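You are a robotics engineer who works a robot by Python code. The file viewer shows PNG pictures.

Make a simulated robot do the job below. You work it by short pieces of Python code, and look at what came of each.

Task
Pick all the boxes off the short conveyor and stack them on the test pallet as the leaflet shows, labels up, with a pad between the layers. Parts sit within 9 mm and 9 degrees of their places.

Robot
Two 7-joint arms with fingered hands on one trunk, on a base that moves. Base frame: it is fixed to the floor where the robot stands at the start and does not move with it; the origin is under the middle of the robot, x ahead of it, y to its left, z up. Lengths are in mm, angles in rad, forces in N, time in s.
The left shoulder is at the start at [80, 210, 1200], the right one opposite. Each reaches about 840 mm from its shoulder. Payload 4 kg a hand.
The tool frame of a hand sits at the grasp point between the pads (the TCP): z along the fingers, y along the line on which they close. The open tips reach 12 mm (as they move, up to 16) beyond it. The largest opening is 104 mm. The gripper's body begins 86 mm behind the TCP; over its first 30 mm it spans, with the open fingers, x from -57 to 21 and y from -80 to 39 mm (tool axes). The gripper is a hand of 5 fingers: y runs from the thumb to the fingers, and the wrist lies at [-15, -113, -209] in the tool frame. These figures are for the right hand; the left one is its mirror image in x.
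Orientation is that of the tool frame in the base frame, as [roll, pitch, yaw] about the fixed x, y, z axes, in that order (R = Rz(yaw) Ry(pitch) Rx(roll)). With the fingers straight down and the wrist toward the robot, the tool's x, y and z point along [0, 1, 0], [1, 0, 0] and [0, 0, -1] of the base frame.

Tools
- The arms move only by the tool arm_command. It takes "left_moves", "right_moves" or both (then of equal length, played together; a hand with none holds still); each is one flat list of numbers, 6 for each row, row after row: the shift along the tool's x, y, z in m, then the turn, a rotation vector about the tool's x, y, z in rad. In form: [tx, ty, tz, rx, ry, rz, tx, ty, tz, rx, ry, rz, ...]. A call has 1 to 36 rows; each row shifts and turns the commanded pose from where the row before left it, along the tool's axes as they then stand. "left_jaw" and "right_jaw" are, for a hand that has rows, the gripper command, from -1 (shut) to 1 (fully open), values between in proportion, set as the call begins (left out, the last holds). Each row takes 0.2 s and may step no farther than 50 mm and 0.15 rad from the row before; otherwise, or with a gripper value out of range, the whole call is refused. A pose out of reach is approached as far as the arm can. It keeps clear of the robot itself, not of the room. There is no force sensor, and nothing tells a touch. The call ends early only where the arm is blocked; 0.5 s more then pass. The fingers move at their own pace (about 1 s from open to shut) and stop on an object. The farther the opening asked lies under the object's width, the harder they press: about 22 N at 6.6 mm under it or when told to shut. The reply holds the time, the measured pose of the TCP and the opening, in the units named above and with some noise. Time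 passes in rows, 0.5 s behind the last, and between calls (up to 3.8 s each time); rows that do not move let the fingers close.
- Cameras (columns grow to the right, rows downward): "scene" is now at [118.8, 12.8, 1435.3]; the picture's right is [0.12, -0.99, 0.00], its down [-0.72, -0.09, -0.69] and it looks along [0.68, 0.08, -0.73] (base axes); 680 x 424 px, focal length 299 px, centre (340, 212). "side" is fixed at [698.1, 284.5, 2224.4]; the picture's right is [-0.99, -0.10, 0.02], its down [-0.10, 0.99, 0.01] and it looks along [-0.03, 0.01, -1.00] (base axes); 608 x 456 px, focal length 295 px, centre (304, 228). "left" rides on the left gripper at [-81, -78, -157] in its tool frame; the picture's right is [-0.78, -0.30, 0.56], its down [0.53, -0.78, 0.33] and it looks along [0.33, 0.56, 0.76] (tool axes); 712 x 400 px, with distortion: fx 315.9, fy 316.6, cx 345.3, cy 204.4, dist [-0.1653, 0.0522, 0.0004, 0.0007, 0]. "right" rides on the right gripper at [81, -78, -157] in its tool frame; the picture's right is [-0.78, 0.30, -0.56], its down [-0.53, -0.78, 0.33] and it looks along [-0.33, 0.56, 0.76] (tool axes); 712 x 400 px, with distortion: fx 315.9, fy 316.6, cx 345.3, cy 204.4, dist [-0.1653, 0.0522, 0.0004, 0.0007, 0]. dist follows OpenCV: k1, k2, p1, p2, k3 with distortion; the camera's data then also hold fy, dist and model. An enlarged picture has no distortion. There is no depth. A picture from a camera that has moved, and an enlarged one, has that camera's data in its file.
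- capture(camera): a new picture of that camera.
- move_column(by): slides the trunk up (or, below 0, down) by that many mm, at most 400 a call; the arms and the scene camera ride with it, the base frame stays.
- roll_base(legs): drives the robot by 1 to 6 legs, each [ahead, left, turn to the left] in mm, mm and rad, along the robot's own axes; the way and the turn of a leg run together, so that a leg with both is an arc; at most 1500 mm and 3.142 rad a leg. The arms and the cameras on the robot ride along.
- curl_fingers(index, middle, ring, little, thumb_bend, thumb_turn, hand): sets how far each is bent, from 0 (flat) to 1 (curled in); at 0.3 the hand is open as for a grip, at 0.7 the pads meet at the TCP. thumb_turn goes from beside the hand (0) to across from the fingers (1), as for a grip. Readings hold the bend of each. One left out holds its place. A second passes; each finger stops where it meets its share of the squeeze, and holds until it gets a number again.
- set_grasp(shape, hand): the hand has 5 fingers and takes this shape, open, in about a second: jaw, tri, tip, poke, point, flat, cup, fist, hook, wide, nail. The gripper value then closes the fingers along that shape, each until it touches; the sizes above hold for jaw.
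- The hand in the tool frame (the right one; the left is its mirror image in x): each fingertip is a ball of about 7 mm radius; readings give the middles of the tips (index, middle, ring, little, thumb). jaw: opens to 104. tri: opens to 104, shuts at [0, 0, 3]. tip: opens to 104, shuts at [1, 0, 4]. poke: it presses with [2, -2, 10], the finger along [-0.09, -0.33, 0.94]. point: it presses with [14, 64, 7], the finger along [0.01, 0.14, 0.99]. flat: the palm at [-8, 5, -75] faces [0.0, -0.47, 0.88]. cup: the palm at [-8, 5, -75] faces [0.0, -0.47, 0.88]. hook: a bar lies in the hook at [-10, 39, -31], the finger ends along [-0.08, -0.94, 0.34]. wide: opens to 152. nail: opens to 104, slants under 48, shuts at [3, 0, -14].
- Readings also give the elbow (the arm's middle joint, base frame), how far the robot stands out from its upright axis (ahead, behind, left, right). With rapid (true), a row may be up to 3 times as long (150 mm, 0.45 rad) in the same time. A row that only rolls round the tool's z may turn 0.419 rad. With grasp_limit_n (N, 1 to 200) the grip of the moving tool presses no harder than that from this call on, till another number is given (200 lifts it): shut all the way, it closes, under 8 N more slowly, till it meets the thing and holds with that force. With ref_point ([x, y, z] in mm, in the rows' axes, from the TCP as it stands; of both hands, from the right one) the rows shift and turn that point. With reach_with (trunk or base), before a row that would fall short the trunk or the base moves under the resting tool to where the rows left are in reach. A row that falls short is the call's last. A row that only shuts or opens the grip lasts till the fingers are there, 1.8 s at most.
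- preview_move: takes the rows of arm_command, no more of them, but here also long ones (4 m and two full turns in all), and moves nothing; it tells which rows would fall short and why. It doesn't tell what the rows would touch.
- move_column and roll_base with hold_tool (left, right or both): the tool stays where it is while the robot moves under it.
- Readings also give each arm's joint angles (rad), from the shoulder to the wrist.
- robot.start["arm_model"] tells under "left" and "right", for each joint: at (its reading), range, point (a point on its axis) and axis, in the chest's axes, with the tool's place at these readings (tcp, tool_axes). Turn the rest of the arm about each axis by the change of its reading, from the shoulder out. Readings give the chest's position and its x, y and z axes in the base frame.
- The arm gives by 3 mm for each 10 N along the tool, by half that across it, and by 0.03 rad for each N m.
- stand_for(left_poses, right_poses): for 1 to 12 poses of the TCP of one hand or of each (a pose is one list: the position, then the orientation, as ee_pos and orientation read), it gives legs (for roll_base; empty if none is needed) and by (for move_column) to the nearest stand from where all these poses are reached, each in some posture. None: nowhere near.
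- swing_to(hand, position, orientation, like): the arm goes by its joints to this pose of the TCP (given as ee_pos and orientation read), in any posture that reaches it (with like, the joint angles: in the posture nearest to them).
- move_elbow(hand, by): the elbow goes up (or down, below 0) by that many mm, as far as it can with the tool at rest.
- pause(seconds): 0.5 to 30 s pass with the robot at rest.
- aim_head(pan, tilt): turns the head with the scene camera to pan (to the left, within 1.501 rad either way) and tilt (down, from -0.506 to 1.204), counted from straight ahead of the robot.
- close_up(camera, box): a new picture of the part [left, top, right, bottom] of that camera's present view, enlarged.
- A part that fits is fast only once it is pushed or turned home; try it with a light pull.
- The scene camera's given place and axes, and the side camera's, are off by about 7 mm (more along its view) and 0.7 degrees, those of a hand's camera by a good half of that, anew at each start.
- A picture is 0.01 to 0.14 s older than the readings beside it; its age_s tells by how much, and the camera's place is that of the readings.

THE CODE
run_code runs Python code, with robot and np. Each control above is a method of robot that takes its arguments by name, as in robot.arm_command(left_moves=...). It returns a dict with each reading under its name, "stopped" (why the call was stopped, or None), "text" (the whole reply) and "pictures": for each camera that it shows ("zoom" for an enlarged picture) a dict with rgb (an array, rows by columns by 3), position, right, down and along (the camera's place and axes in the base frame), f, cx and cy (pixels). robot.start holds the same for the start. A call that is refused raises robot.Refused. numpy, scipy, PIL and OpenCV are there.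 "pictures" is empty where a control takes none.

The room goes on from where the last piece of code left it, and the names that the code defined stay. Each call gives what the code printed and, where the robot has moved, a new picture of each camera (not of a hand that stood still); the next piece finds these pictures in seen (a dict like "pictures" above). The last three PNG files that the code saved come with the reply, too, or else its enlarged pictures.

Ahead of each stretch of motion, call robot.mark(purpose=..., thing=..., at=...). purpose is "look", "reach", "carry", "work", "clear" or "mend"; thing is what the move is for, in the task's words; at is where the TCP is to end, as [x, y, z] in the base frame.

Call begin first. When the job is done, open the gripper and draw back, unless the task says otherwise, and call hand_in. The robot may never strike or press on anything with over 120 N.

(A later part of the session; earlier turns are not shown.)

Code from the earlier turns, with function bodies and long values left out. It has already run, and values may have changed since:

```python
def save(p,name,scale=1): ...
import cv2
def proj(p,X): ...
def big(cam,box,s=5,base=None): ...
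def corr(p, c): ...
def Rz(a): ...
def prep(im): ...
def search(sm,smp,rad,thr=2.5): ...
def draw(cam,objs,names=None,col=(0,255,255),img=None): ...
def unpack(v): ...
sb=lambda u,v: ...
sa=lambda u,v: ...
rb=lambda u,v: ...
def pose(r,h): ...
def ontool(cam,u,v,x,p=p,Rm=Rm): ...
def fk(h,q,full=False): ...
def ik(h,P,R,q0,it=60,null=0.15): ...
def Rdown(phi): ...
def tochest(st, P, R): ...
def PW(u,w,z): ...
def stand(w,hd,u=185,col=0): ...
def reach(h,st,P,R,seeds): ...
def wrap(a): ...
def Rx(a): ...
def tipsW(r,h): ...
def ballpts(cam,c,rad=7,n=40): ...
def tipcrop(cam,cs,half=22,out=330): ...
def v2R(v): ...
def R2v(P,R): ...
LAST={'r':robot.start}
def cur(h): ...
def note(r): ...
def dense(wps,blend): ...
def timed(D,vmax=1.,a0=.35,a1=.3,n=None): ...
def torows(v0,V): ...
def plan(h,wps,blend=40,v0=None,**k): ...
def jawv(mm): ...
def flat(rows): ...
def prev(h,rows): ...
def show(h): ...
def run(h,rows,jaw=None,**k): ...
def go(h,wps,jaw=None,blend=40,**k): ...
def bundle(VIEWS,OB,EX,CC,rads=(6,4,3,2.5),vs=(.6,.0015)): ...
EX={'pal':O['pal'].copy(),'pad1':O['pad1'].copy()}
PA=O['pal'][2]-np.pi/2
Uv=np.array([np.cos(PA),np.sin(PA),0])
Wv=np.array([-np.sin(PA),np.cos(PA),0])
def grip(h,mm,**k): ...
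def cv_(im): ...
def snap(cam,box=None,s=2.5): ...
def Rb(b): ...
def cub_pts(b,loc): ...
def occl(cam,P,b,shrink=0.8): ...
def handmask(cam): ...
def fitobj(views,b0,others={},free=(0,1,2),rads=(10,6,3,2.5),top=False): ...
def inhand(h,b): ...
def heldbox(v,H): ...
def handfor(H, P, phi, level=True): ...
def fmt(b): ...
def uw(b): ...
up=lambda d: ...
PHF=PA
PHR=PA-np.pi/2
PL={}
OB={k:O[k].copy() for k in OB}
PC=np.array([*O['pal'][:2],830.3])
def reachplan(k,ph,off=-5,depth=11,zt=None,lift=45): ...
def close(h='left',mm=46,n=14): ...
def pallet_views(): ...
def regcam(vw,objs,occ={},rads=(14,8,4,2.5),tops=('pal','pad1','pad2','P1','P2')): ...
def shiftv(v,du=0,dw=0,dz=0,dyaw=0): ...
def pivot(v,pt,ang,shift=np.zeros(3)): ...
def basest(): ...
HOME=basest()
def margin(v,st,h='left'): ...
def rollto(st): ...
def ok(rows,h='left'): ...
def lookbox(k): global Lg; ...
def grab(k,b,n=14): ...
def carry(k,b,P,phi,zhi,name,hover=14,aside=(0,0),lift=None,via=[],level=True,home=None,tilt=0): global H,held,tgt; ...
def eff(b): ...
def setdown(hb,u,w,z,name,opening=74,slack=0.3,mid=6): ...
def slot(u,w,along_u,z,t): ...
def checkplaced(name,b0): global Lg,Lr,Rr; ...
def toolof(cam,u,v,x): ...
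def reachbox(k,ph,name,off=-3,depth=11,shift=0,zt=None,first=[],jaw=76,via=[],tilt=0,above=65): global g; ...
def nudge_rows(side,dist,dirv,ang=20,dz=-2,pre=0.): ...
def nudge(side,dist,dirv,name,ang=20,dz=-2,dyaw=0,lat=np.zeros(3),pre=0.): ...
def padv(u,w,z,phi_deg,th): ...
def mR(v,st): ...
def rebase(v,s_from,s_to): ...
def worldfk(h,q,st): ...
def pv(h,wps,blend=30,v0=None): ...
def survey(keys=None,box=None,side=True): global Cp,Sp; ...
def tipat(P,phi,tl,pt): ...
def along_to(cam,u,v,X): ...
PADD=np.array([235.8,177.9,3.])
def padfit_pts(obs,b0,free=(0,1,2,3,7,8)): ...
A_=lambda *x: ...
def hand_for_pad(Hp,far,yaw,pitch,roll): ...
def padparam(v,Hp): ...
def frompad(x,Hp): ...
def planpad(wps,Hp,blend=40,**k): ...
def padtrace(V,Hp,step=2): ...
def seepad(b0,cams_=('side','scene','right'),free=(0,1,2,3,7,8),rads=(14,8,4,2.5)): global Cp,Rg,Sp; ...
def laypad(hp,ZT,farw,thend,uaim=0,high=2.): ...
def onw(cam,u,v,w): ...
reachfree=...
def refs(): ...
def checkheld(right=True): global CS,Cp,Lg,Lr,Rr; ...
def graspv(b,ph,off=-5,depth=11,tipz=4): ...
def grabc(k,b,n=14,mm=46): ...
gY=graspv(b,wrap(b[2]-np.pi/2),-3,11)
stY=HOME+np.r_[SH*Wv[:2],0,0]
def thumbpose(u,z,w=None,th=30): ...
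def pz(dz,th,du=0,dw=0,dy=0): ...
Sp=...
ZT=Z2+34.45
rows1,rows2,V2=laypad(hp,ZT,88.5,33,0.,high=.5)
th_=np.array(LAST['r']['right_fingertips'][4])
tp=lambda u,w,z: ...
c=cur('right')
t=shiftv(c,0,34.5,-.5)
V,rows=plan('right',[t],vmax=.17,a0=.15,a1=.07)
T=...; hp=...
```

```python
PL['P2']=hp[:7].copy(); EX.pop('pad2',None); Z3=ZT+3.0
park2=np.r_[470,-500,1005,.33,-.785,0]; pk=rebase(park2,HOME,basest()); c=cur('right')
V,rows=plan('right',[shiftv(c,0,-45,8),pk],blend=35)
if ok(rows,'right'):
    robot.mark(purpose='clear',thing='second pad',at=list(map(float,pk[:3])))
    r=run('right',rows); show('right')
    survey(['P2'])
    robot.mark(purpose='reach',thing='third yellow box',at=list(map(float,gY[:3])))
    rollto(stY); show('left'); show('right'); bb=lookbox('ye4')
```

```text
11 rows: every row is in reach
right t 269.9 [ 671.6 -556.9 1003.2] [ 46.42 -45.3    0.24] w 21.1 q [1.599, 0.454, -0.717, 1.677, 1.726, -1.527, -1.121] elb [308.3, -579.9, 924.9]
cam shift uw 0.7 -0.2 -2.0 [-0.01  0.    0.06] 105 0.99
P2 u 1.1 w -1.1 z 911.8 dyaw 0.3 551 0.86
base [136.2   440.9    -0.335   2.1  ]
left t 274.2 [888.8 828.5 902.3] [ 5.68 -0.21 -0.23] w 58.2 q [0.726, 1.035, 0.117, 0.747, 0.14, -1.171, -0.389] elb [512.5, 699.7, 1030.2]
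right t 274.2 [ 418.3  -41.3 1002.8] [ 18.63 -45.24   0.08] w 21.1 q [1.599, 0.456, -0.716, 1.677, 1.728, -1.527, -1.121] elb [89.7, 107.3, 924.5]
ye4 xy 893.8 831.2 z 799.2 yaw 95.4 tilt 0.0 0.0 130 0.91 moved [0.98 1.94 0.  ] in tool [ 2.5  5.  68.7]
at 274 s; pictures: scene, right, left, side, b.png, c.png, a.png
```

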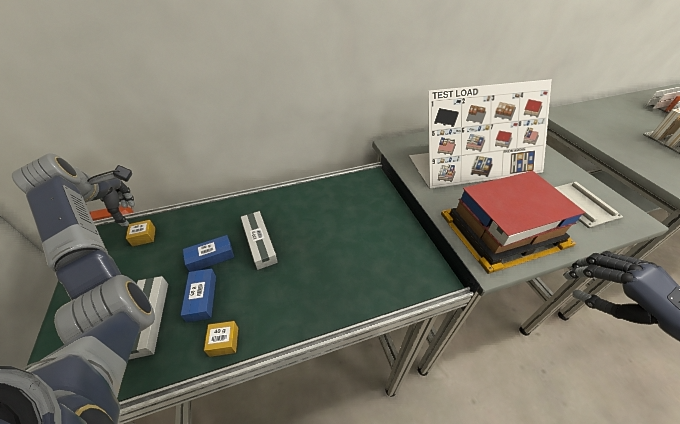

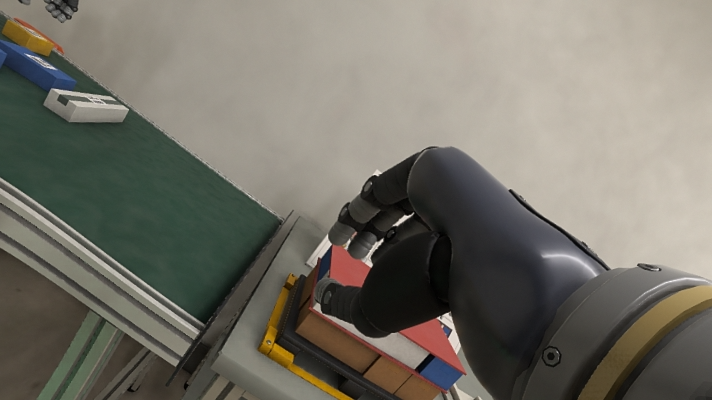

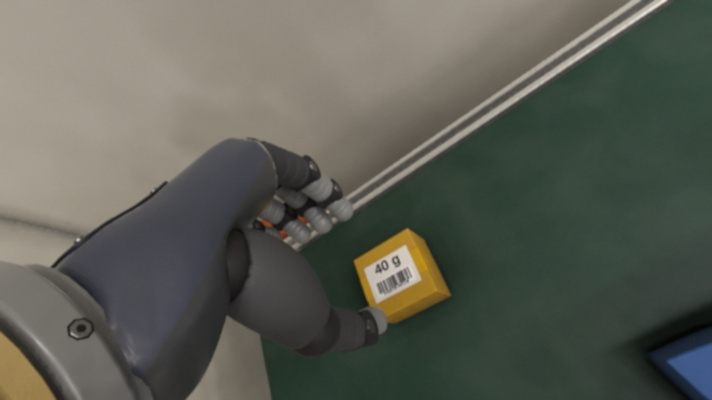

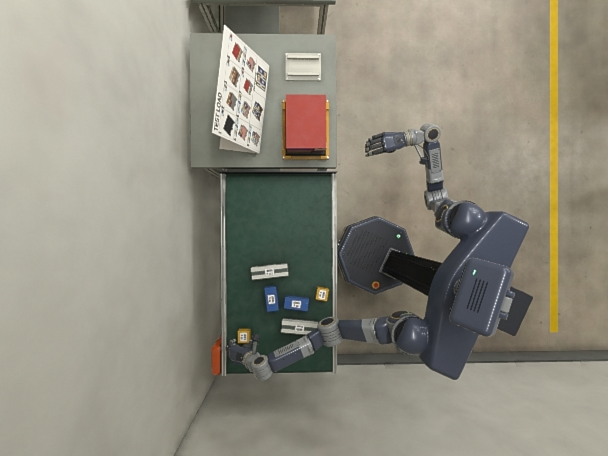

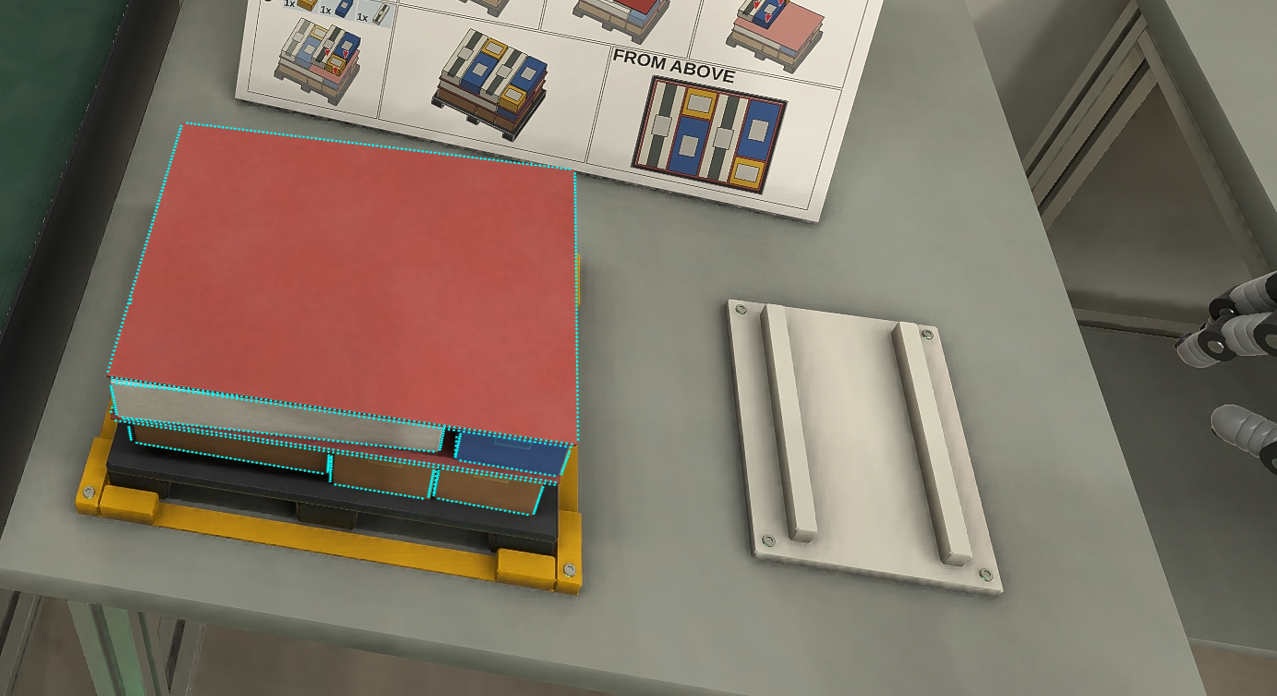

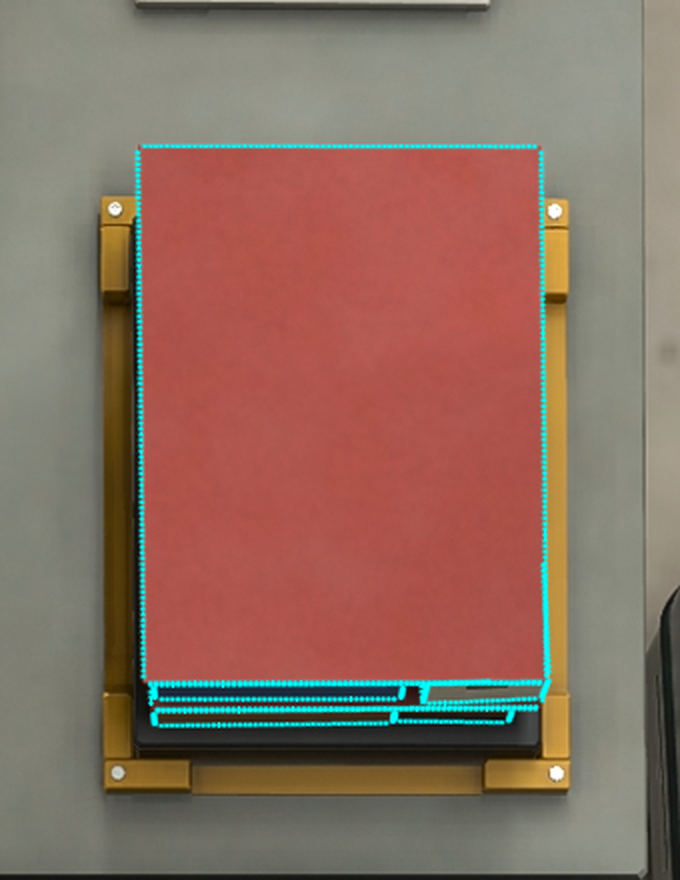

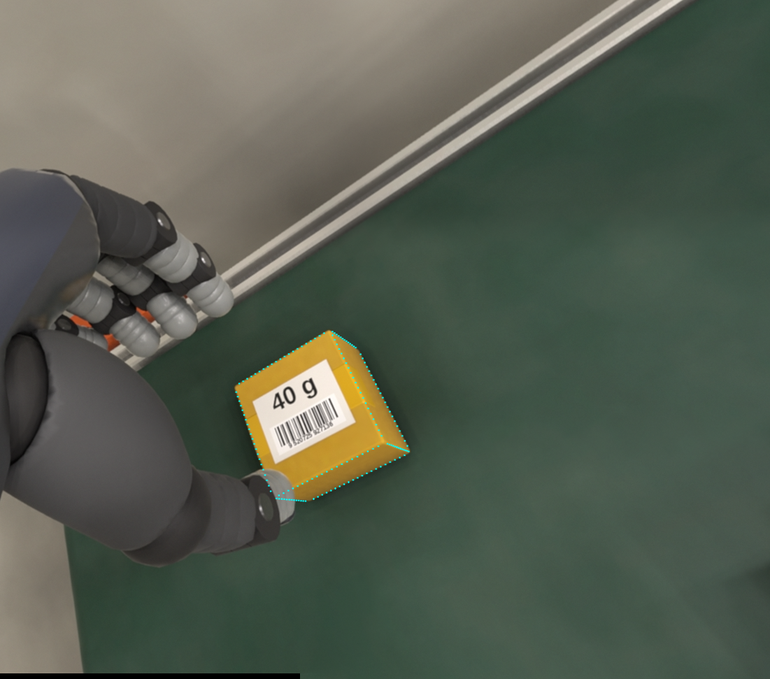

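```python
OB['ye4'][:3]=bb[0][:3]
bb=reachfree('ye4',5,'third yellow box',off=-3,depth=11,jaw=76,above=35)
if bb is not None and bb[1]>.6:
    b=grabc('ye4',bb[0],n=12); print(LAST['r']['left_grip_width'])
```

```text
5 rows: every row is in reach
left t 276.2 [894.  828.8 825.7] [ 5.68 -0.21 -0.17] w 77.0 q [0.731, 1.004, 0.127, 0.545, 0.161, -0.944, -0.445] elb [510.3, 695.8, 1027.3]
err [-0.059  0.573 -0.929  0.005 -0.004 -0.003]
ye4 xy 894.7 832.7 z 799.2 yaw 95.4 tilt 0.0 0.0 106 0.75 moved [ 0.96  1.51 -0.  ] in tool [ 3.8  1.1 -7.9]
centre by 1.1
left t 277.5 [894.  828.8 825.6] [ 5.68 -0.21 -0.17] w 47.9 q [0.73, 1.004, 0.127, 0.546, 0.161, -0.944, -0.445] elb [510.3, 695.8, 1027.3]
[[-5.5, 30.9, 4.1], [11.3, 30.5, 4.7], [28.4, 31.7, 0.3], [42.0, 27.7, -12.0], [-0.9, -32.8, 3.4]]
ye4 xy 894.9 832.0 z 799.2 yaw 97.2 tilt 0.0 0.0 99 0.88 moved [ 0.16 -0.72  0.03] in tool [ 3.1  1.2 -8. ]
47.9
at 278 s; pictures: scene, left, side, a.png
```

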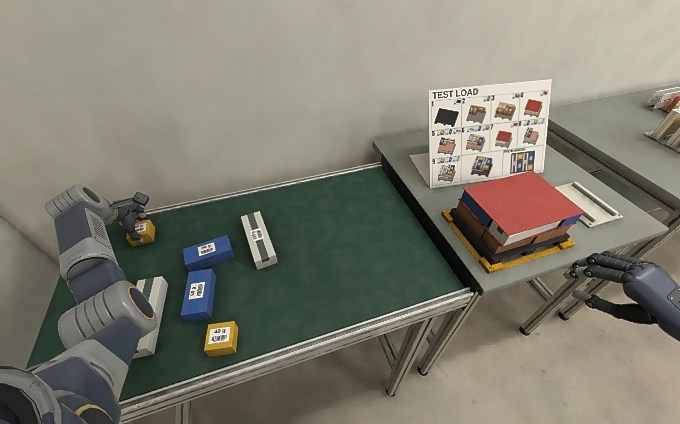

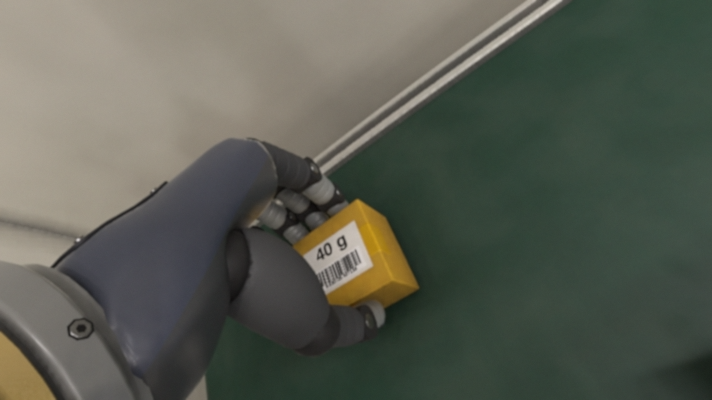

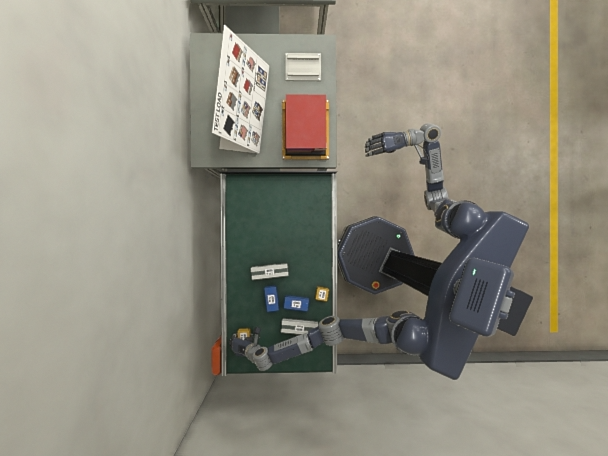

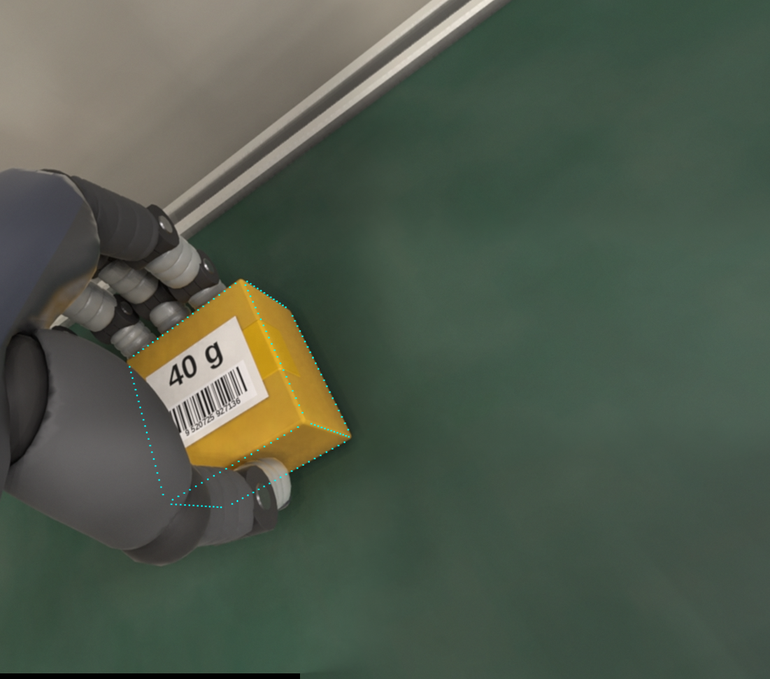

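```python
if carry('ye4',b,PW(58.5,29,Z3+1.5),PHF,978,'third yellow box',hover=14):
    hb=checkheld()
```

```text
17 rows: every row is in reach
left t 282.2 [698.4 315.5 978.1] [ 4.08 -0.09  0.11] w 48.3 q [-0.274, 0.803, -0.218, 1.491, -0.337, -1.827, 0.71] elb [452.1, 497.6, 982.8]
base [186.    -12.4    -0.342   2.   ]
3 rows: every row is in reach
left t 286.5 [ 749.7 -141.5  956.7] [ 4.14 -0.15  0.  ] w 47.8 q [-0.283, 0.77, -0.22, 1.459, -0.344, -1.77, 0.747] elb [496.1, 50.6, 970.6]
err [-0.546  1.171  0.097 -0.002  0.001  0.003] [[-6.7, 30.2, 3.4], [11.1, 30.4, 4.9], [27.2, 31.3, 0.4], [41.9, 26.8, -12.2], [-0.3, -34.0, 3.2]]
pred  u 58.1 w 30.3 z 930.4 dyaw -0.1 tilt 0.1 -0.2
cam shift uw -1.1 0.6 -2.2 [-0.01 -0.    0.16] 98 0.98
hand  u 56.8 w 30.3 z 927.5 dyaw -0.4 tilt 0.3 -0.4 101 0.79
cam shift uw 0.1 0.6 2.7 [-0.11  0.52 -0.17] 899 0.55
joint u 56.1 w 30.1 z 928.4 dyaw -0.3 tilt 0.9 -0.6 228 0.71
at 287 s; pictures: scene, right, left, side, b.png, a.png
```

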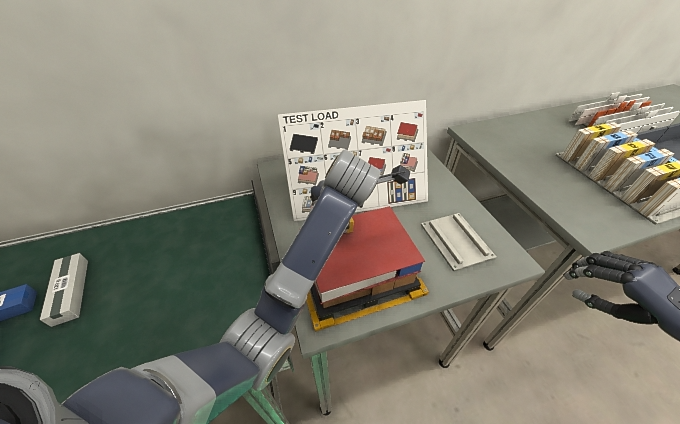

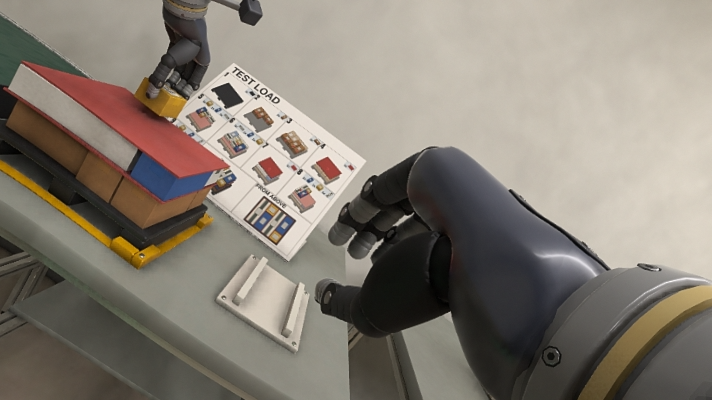

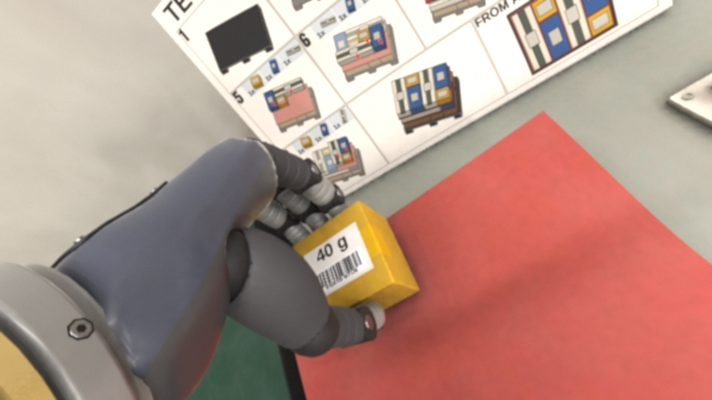

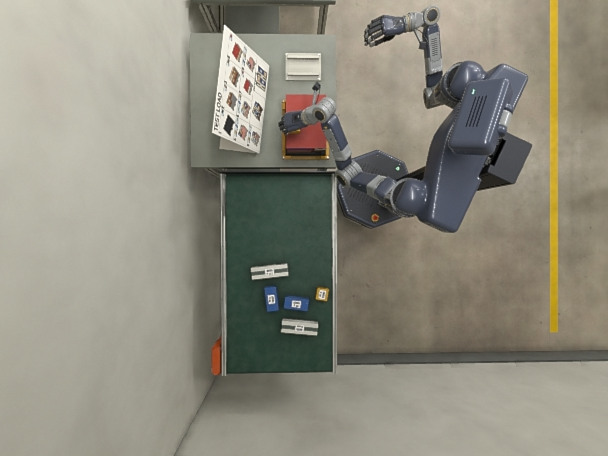

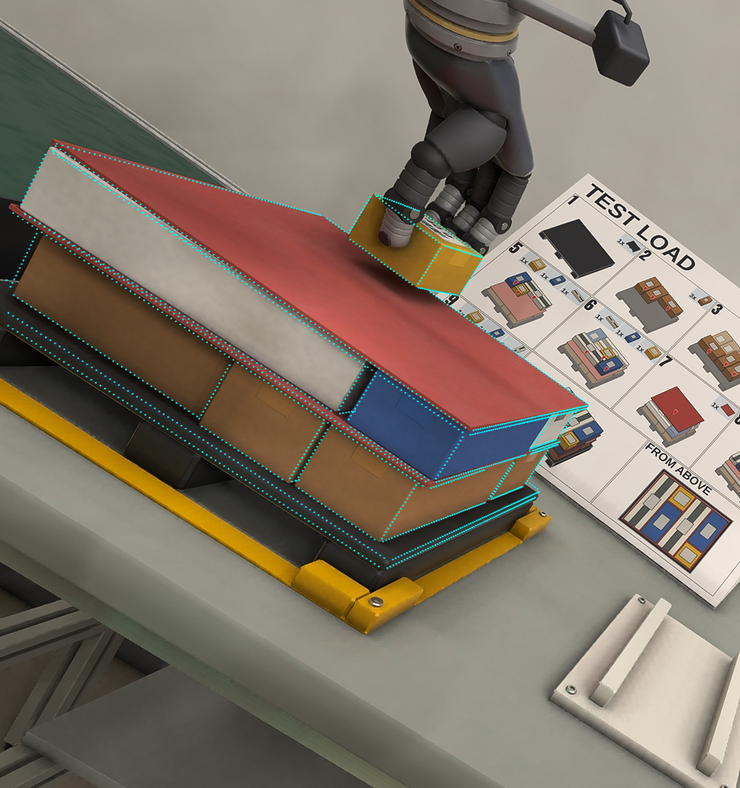

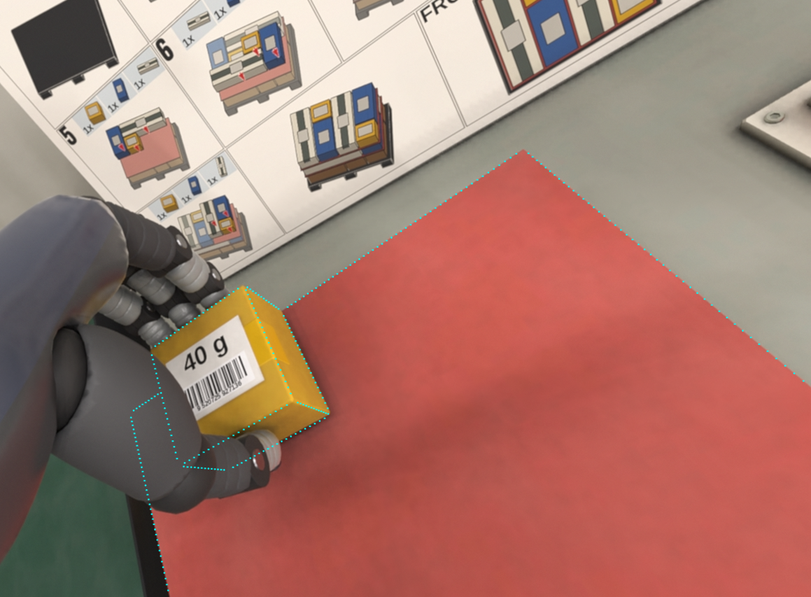

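```python
setdown(hb,59,28.7,Z3,'third yellow box',opening=70,slack=0.)
a=checkplaced('y31',slot(59,28.7,False,Z3,'ye')); print(uw(a)); PL['y31']=a
b=OB['wh2']; g_=graspv(b,wrap(b[2]+np.pi/2),-21,11); print(g_,np.degrees(g_[3]))
for s in (120,160,200,240,280):
    st=HOME+np.r_[s*Wv[:2],0,0]; print(s,st[:2].round(),round(margin(g_,st),2),round(margin(g_+up(65),st),2))
```

```text
move 2.6 -1.2 -13.7 0
left t 287.4 [ 752.4 -142.1  945.1] [ 4.25 -0.26 -0.11] w 47.8 q [-0.279, 0.749, -0.22, 1.44, -0.346, -1.73, 0.759] elb [489.9, 52.5, 966.9]
err [ 0.035  0.301  2.079  0.002 -0.002 -0.002]
left t 288.6 [ 752.7 -142.8  942.1] [ 4.25 -0.15  0.  ] w 69.5 q [-0.279, 0.747, -0.22, 1.438, -0.346, -1.728, 0.759] elb [488.6, 52.4, 966.4]
[[-6.3, 41.8, 3.6], [12.3, 41.9, 3.9], [28.1, 41.7, 0.2], [41.6, 43.3, -12.7], [0.4, -42.8, 2.6]] [0.43, 0.43, 0.44, 0.43, 0.44, 0.99]
cam shift uw 0.2 0.3 -2.6 [-0.01 -0.    0.11] 95 0.98
hand  u 60.4 w 29.2 z 914.8 dyaw 0.2 105 0.73
cam shift uw -0.0 0.4 3.2 [-0.1   0.57 -0.18] 866 0.54
right u 64.3 w 31.5 z 914.8 dyaw -0.4 131 0.73
u 62.4 w 30.3 z 914.8 dyaw -0.1
[780.233 509.629 826.74   -1.367   0.      0.   ] -78.32995745272002
120 [173. 102.] 0.01 0.3
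160 [169. 141.] 0.37 0.32
200 [165. 181.] 0.42 0.37
240 [161. 221.] 0.46 0.41
280 [157. 261.] 0.5 0.45
at 289 s; pictures: scene, left, side, a.png, b.png
```

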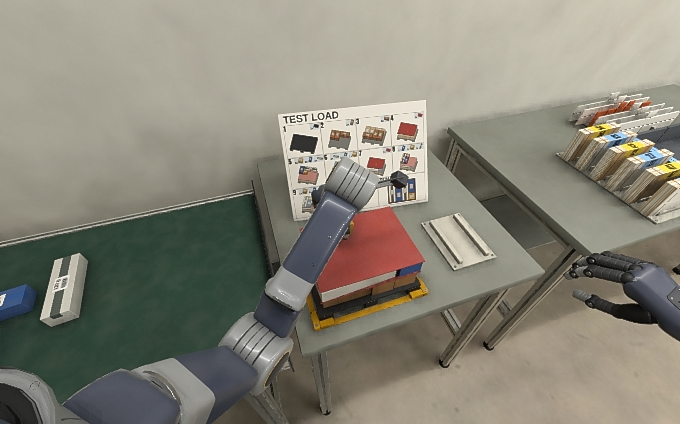

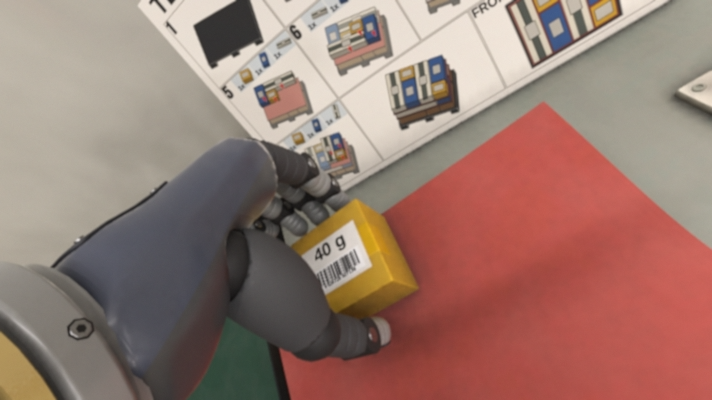

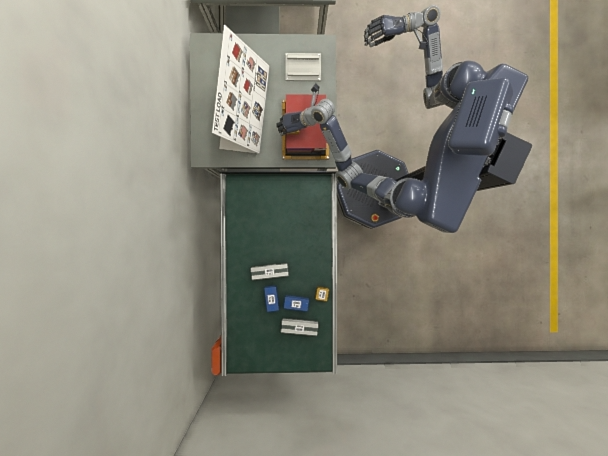

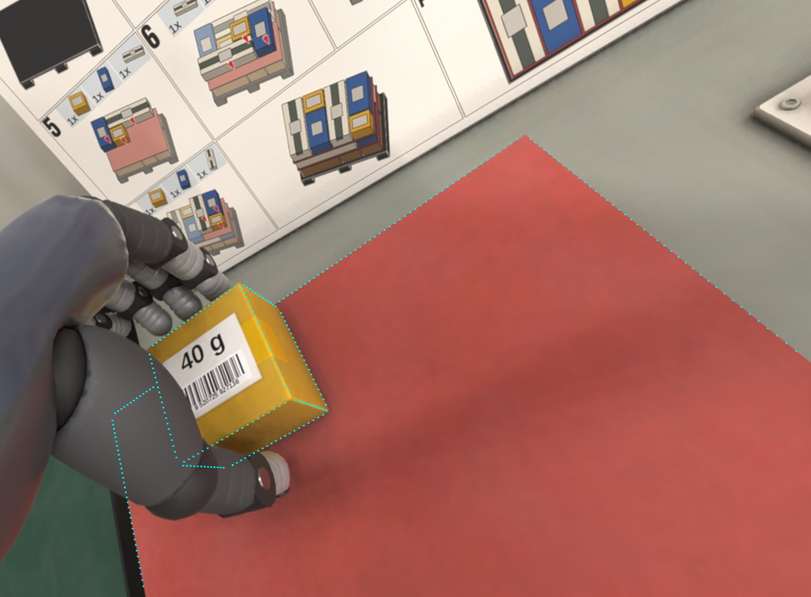

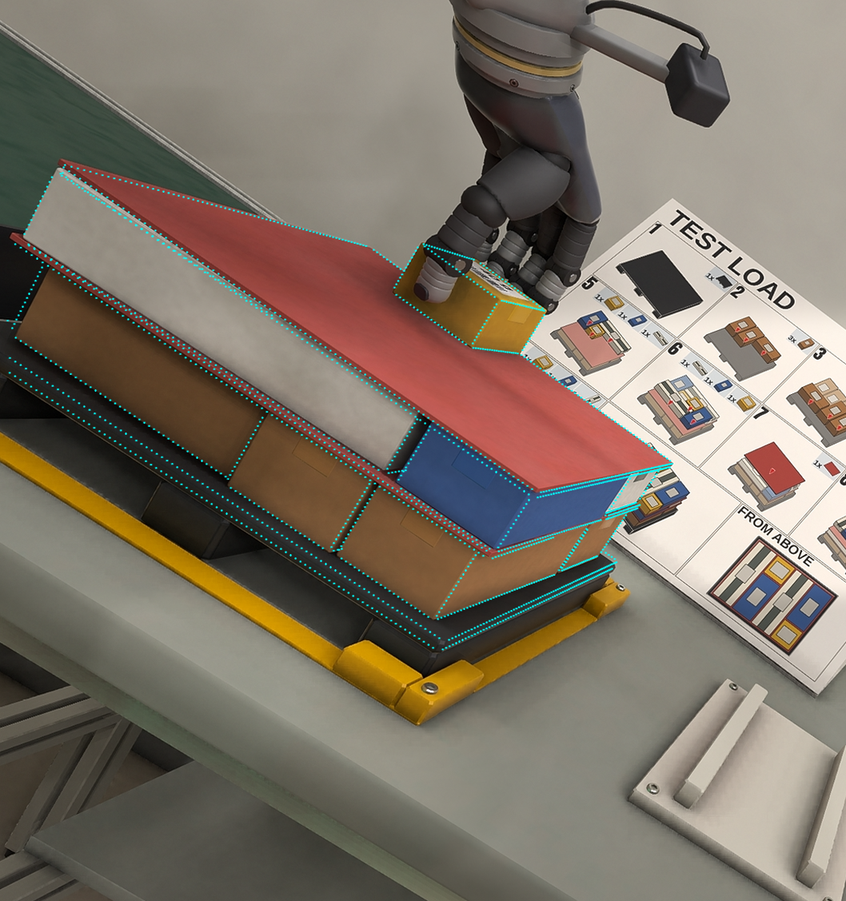

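```python
PL['y31']=slot(60.5,29.3,False,Z3,'ye')
bb=reachbox('wh2',-78,'third white box',off=-20,depth=11,shift=240,zt=1002,jaw=76)
```

```text
15 rows: every row is in reach
left t 292.6 [805.  276.2 892.8] [-78.25  -0.09   0.17] w 75.9 q [0.801, 0.942, 0.016, 0.881, 0.66, -1.927, -1.628] elb [540.3, 263.2, 1009.8]
base [163.7   225.9    -0.341   2.4  ]
5 rows: every row is in reach
left t 296.1 [782.1 510.1 826.5] [-78.25  -0.09   0.06] w 75.9 q [0.798, 0.874, 0.003, 0.771, 0.641, -1.778, -1.728] elb [504.0, 492.1, 995.4]
err [ 0.888  0.269 -0.24   0.001 -0.002  0.001]
wh2 xy 801.1 514.0 z 799.2 yaw -168.3 tilt 0.0 0.0 204 0.6 moved [0.29 0.13 0.  ] in tool [19.4  0.1 -7.2]
at 296 s; pictures: scene, right, left, side, a.png
```

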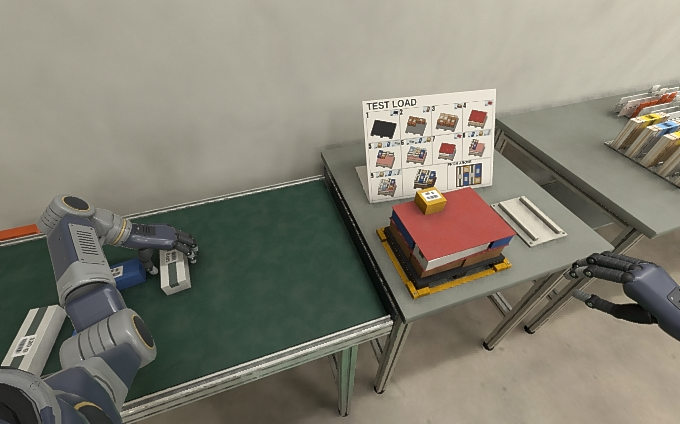

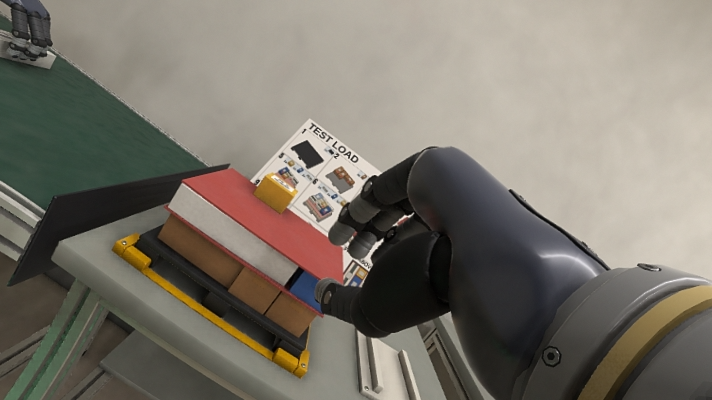

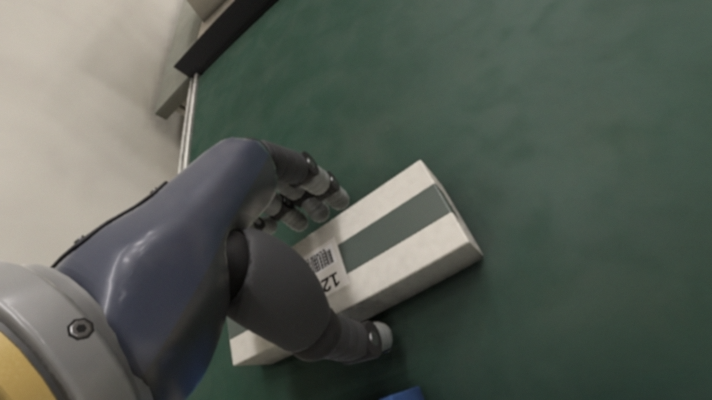

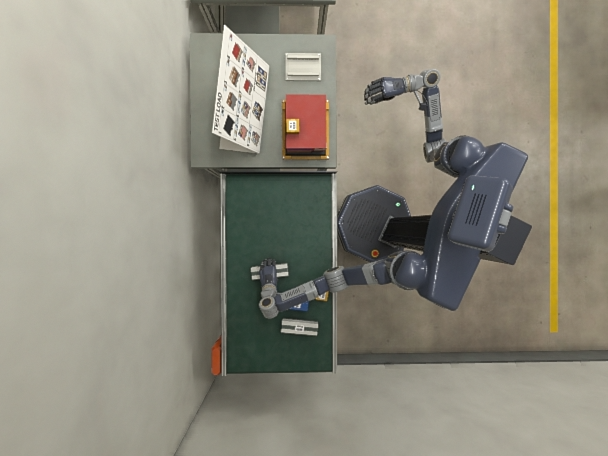

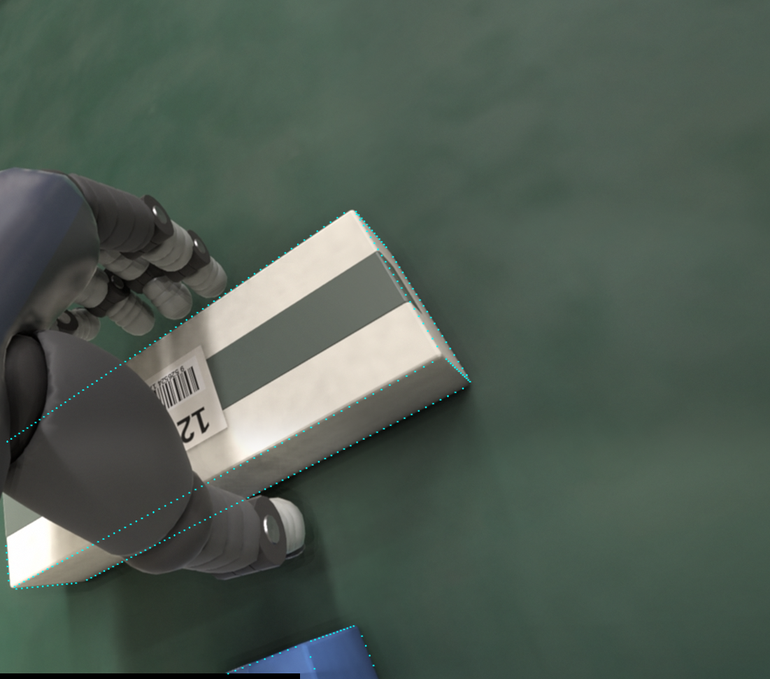

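```python
b=grabc('wh2',bb[0],n=18); print(LAST['r']['left_grip_width'])
if 44<LAST['r']['left_grip_width']<54 and carry('wh2',b,PW(0,88.5,Z3+1.5),PHR,1000,'third white box',hover=17,aside=(0,3)):
    hb=checkheld()
    T=tipsW(LAST['r'],'left'); print(np.c_[(T-PC)@Uv,(T-PC)@Wv,T[:,2]].round(1))
```

```text
centre by 0.0
left t 297.4 [782.1 509.8 826.9] [-78.25  -0.21   0.17] w 46.9 q [0.796, 0.874, 0.003, 0.773, 0.641, -1.78, -1.728] elb [504.0, 492.1, 995.4]
[[-6.4, 32.4, 4.0], [10.9, 31.2, 4.5], [26.6, 31.6, -0.7], [41.7, 29.7, -11.6], [-0.7, -31.9, 3.1]]
wh2 xy 801.2 512.0 z 799.2 yaw -166.3 tilt 0.0 0.0 181 0.75 moved [ 0.14 -1.96  0.04] in tool [19.2  1.7 -6.8]
46.9
13 rows: every row is in reach
left t 301.1 [644.8 160.1 999.8] [-85.87  -0.03   0.  ] w 48.7 q [0.497, 0.864, -0.684, 1.716, 1.086, -1.756, -0.464] elb [522.9, 444.8, 995.0]
base [183.8   -14.7    -0.343   0.   ]
4 rows: every row is in reach
left t 304.7 [666.  -80.8 962. ] [-86.39  -0.09   0.23] w 48.5 q [0.52, 0.768, -0.724, 1.702, 1.023, -1.691, -0.552] elb [520.5, 203.9, 973.3]
err [-1.478  1.982  1.097 -0.004  0.002  0.001] [[-6.4, 32.4, 4.0], [10.9, 31.2, 4.5], [27.1, 32.1, 0.0], [43.2, 27.8, -11.8], [0.2, -31.7, 2.8]]
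pred  u -1.3 w 93.6 z 934.4 dyaw -0.2 tilt -0.1 0.1
cam shift uw -0.6 1.6 -0.4 [ 0.29 -0.21  0.14] 698 0.75
hand  u -1.0 w 94.9 z 933.2 dyaw 0.2 tilt -0.5 -0.9 189 0.68
cam shift uw -1.0 0.7 3.6 [-0.06  0.52 -0.13] 949 0.54
joint u -1.1 w 94.7 z 933.0 dyaw -0.2 tilt -0.0 -1.7 316 0.59
[[-28.   63.8 958. ]
 [-10.7  64.4 957.6]
 [  5.5  62.9 962.2]
 [ 21.7  66.6 974. ]
 [-19.  127.6 959.2]]
at 305 s; pictures: scene, right, left, side, b.png, a.png
```

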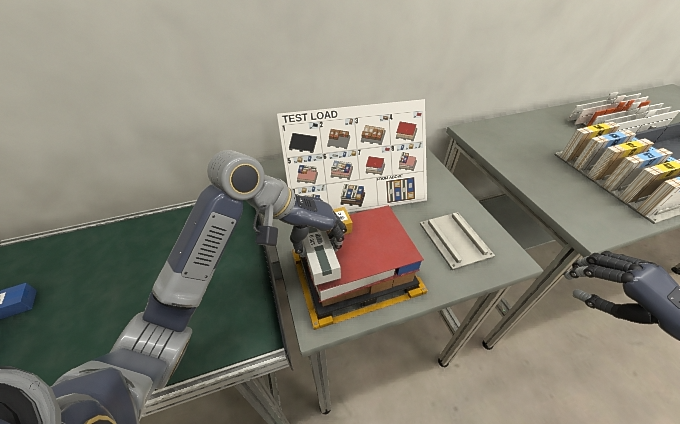

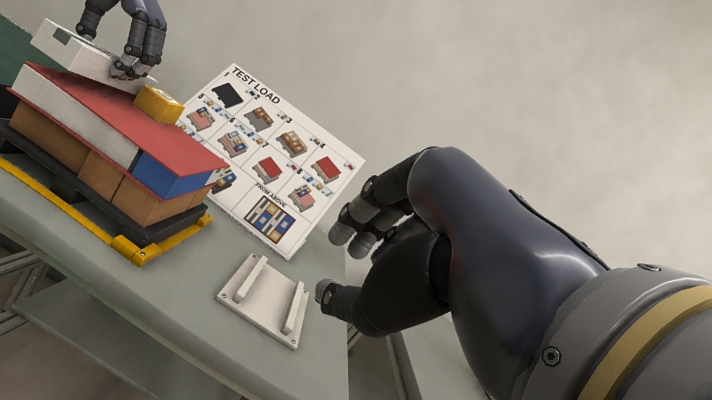

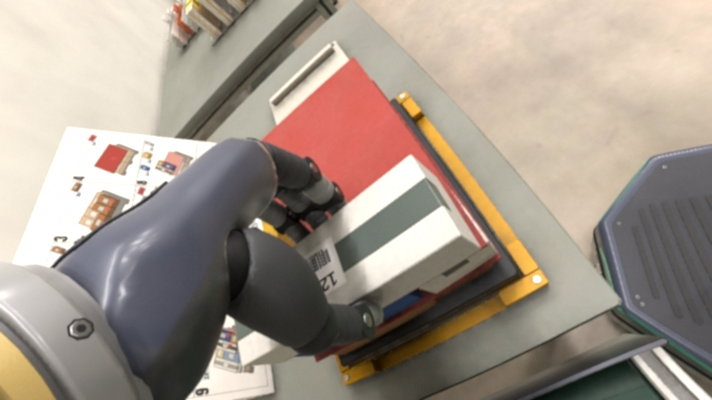

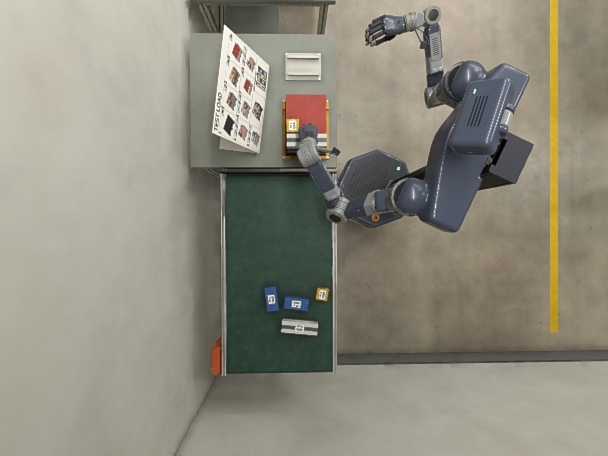

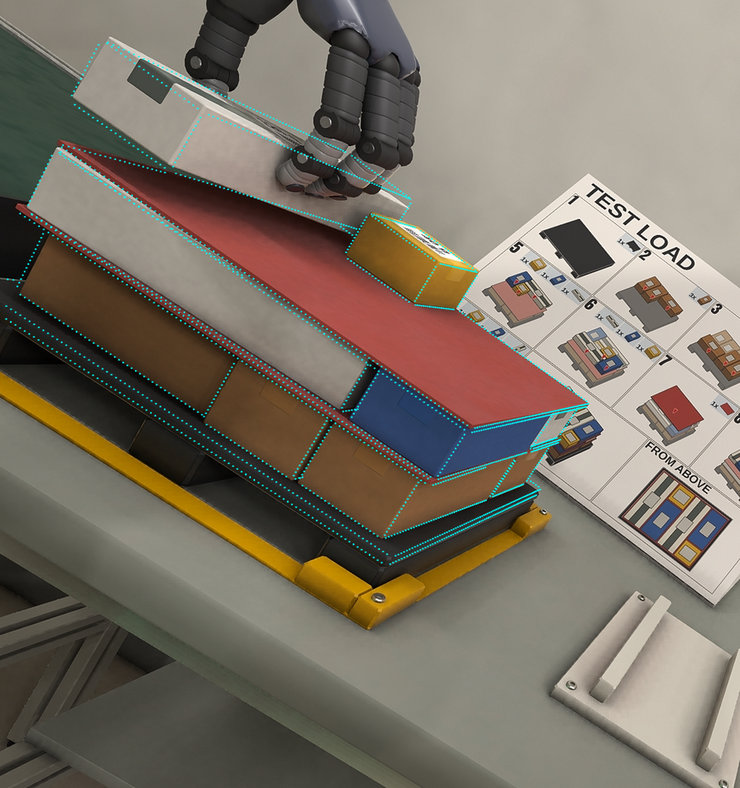

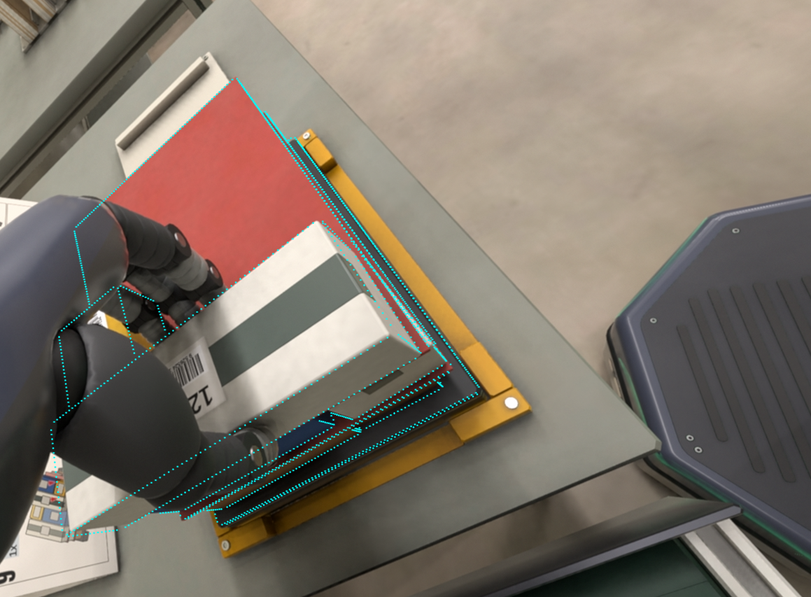

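```python
setdown(hb,0,88,Z3,'third white box',opening=68,slack=-.2)
a=checkplaced('w31',slot(0,88,True,Z3,'wh')); print(uw(a))
b=OB['bl4']; g_=graspv(b,wrap(b[2]+np.pi/2),-3,11); print(g_,np.degrees(g_[3]))
for s in (160,200,240,280,320,360):
    st=HOME+np.r_[s*Wv[:2],0,0]; print(s,st[:2].round(),round(margin(g_,st),2),round(margin(g_+up(65),st),2))
```

```text
move 0.4 -6.7 -18.5 0
left t 305.6 [667.8 -89.4 945.6] [-86.45  -0.26   0.74] w 48.4 q [0.515, 0.737, -0.744, 1.682, 0.991, -1.649, -0.579] elb [514.9, 202.6, 967.4]
err [ 0.706 -2.012  2.063 -0.001 -0.003  0.009]
left t 306.8 [667.1 -88.4 943.1] [-86.39   0.03   0.46] w 69.4 q [0.515, 0.731, -0.744, 1.681, 0.99, -1.649, -0.581] elb [512.2, 205.3, 970.2]
[[-5.3, 41.5, 4.3], [10.6, 42.1, 4.0], [27.6, 40.7, -0.2], [42.0, 43.3, -13.4], [-0.5, -42.0, 2.9]] [0.43, 0.44, 0.44, 0.44, 0.44, 0.99]
cam shift uw 0.5 2.6 -5.7 [-0.54 -0.27  0.13] 659 0.73
hand  u 0.8 w 87.5 z 914.8 dyaw -0.6 209 0.68
cam shift uw -1.2 0.8 3.3 [-0.06  0.47 -0.14] 929 0.57
right u 8.7 w 93.3 z 914.8 dyaw -2.0 216 0.63
u 4.8 w 90.4 z 914.8 dyaw -1.3
[658.411 653.654 826.618  -1.608   0.      0.   ] -92.15305469216517
160 [169. 141.] -1 0.08
200 [165. 181.] 0.21 0.15
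240 [161. 221.] 0.26 0.21
280 [157. 261.] 0.3 0.26
320 [153. 301.] 0.31 0.31
360 [149. 340.] 0.34 0.34
at 307 s; pictures: scene, left, side, a.png, b.png
```

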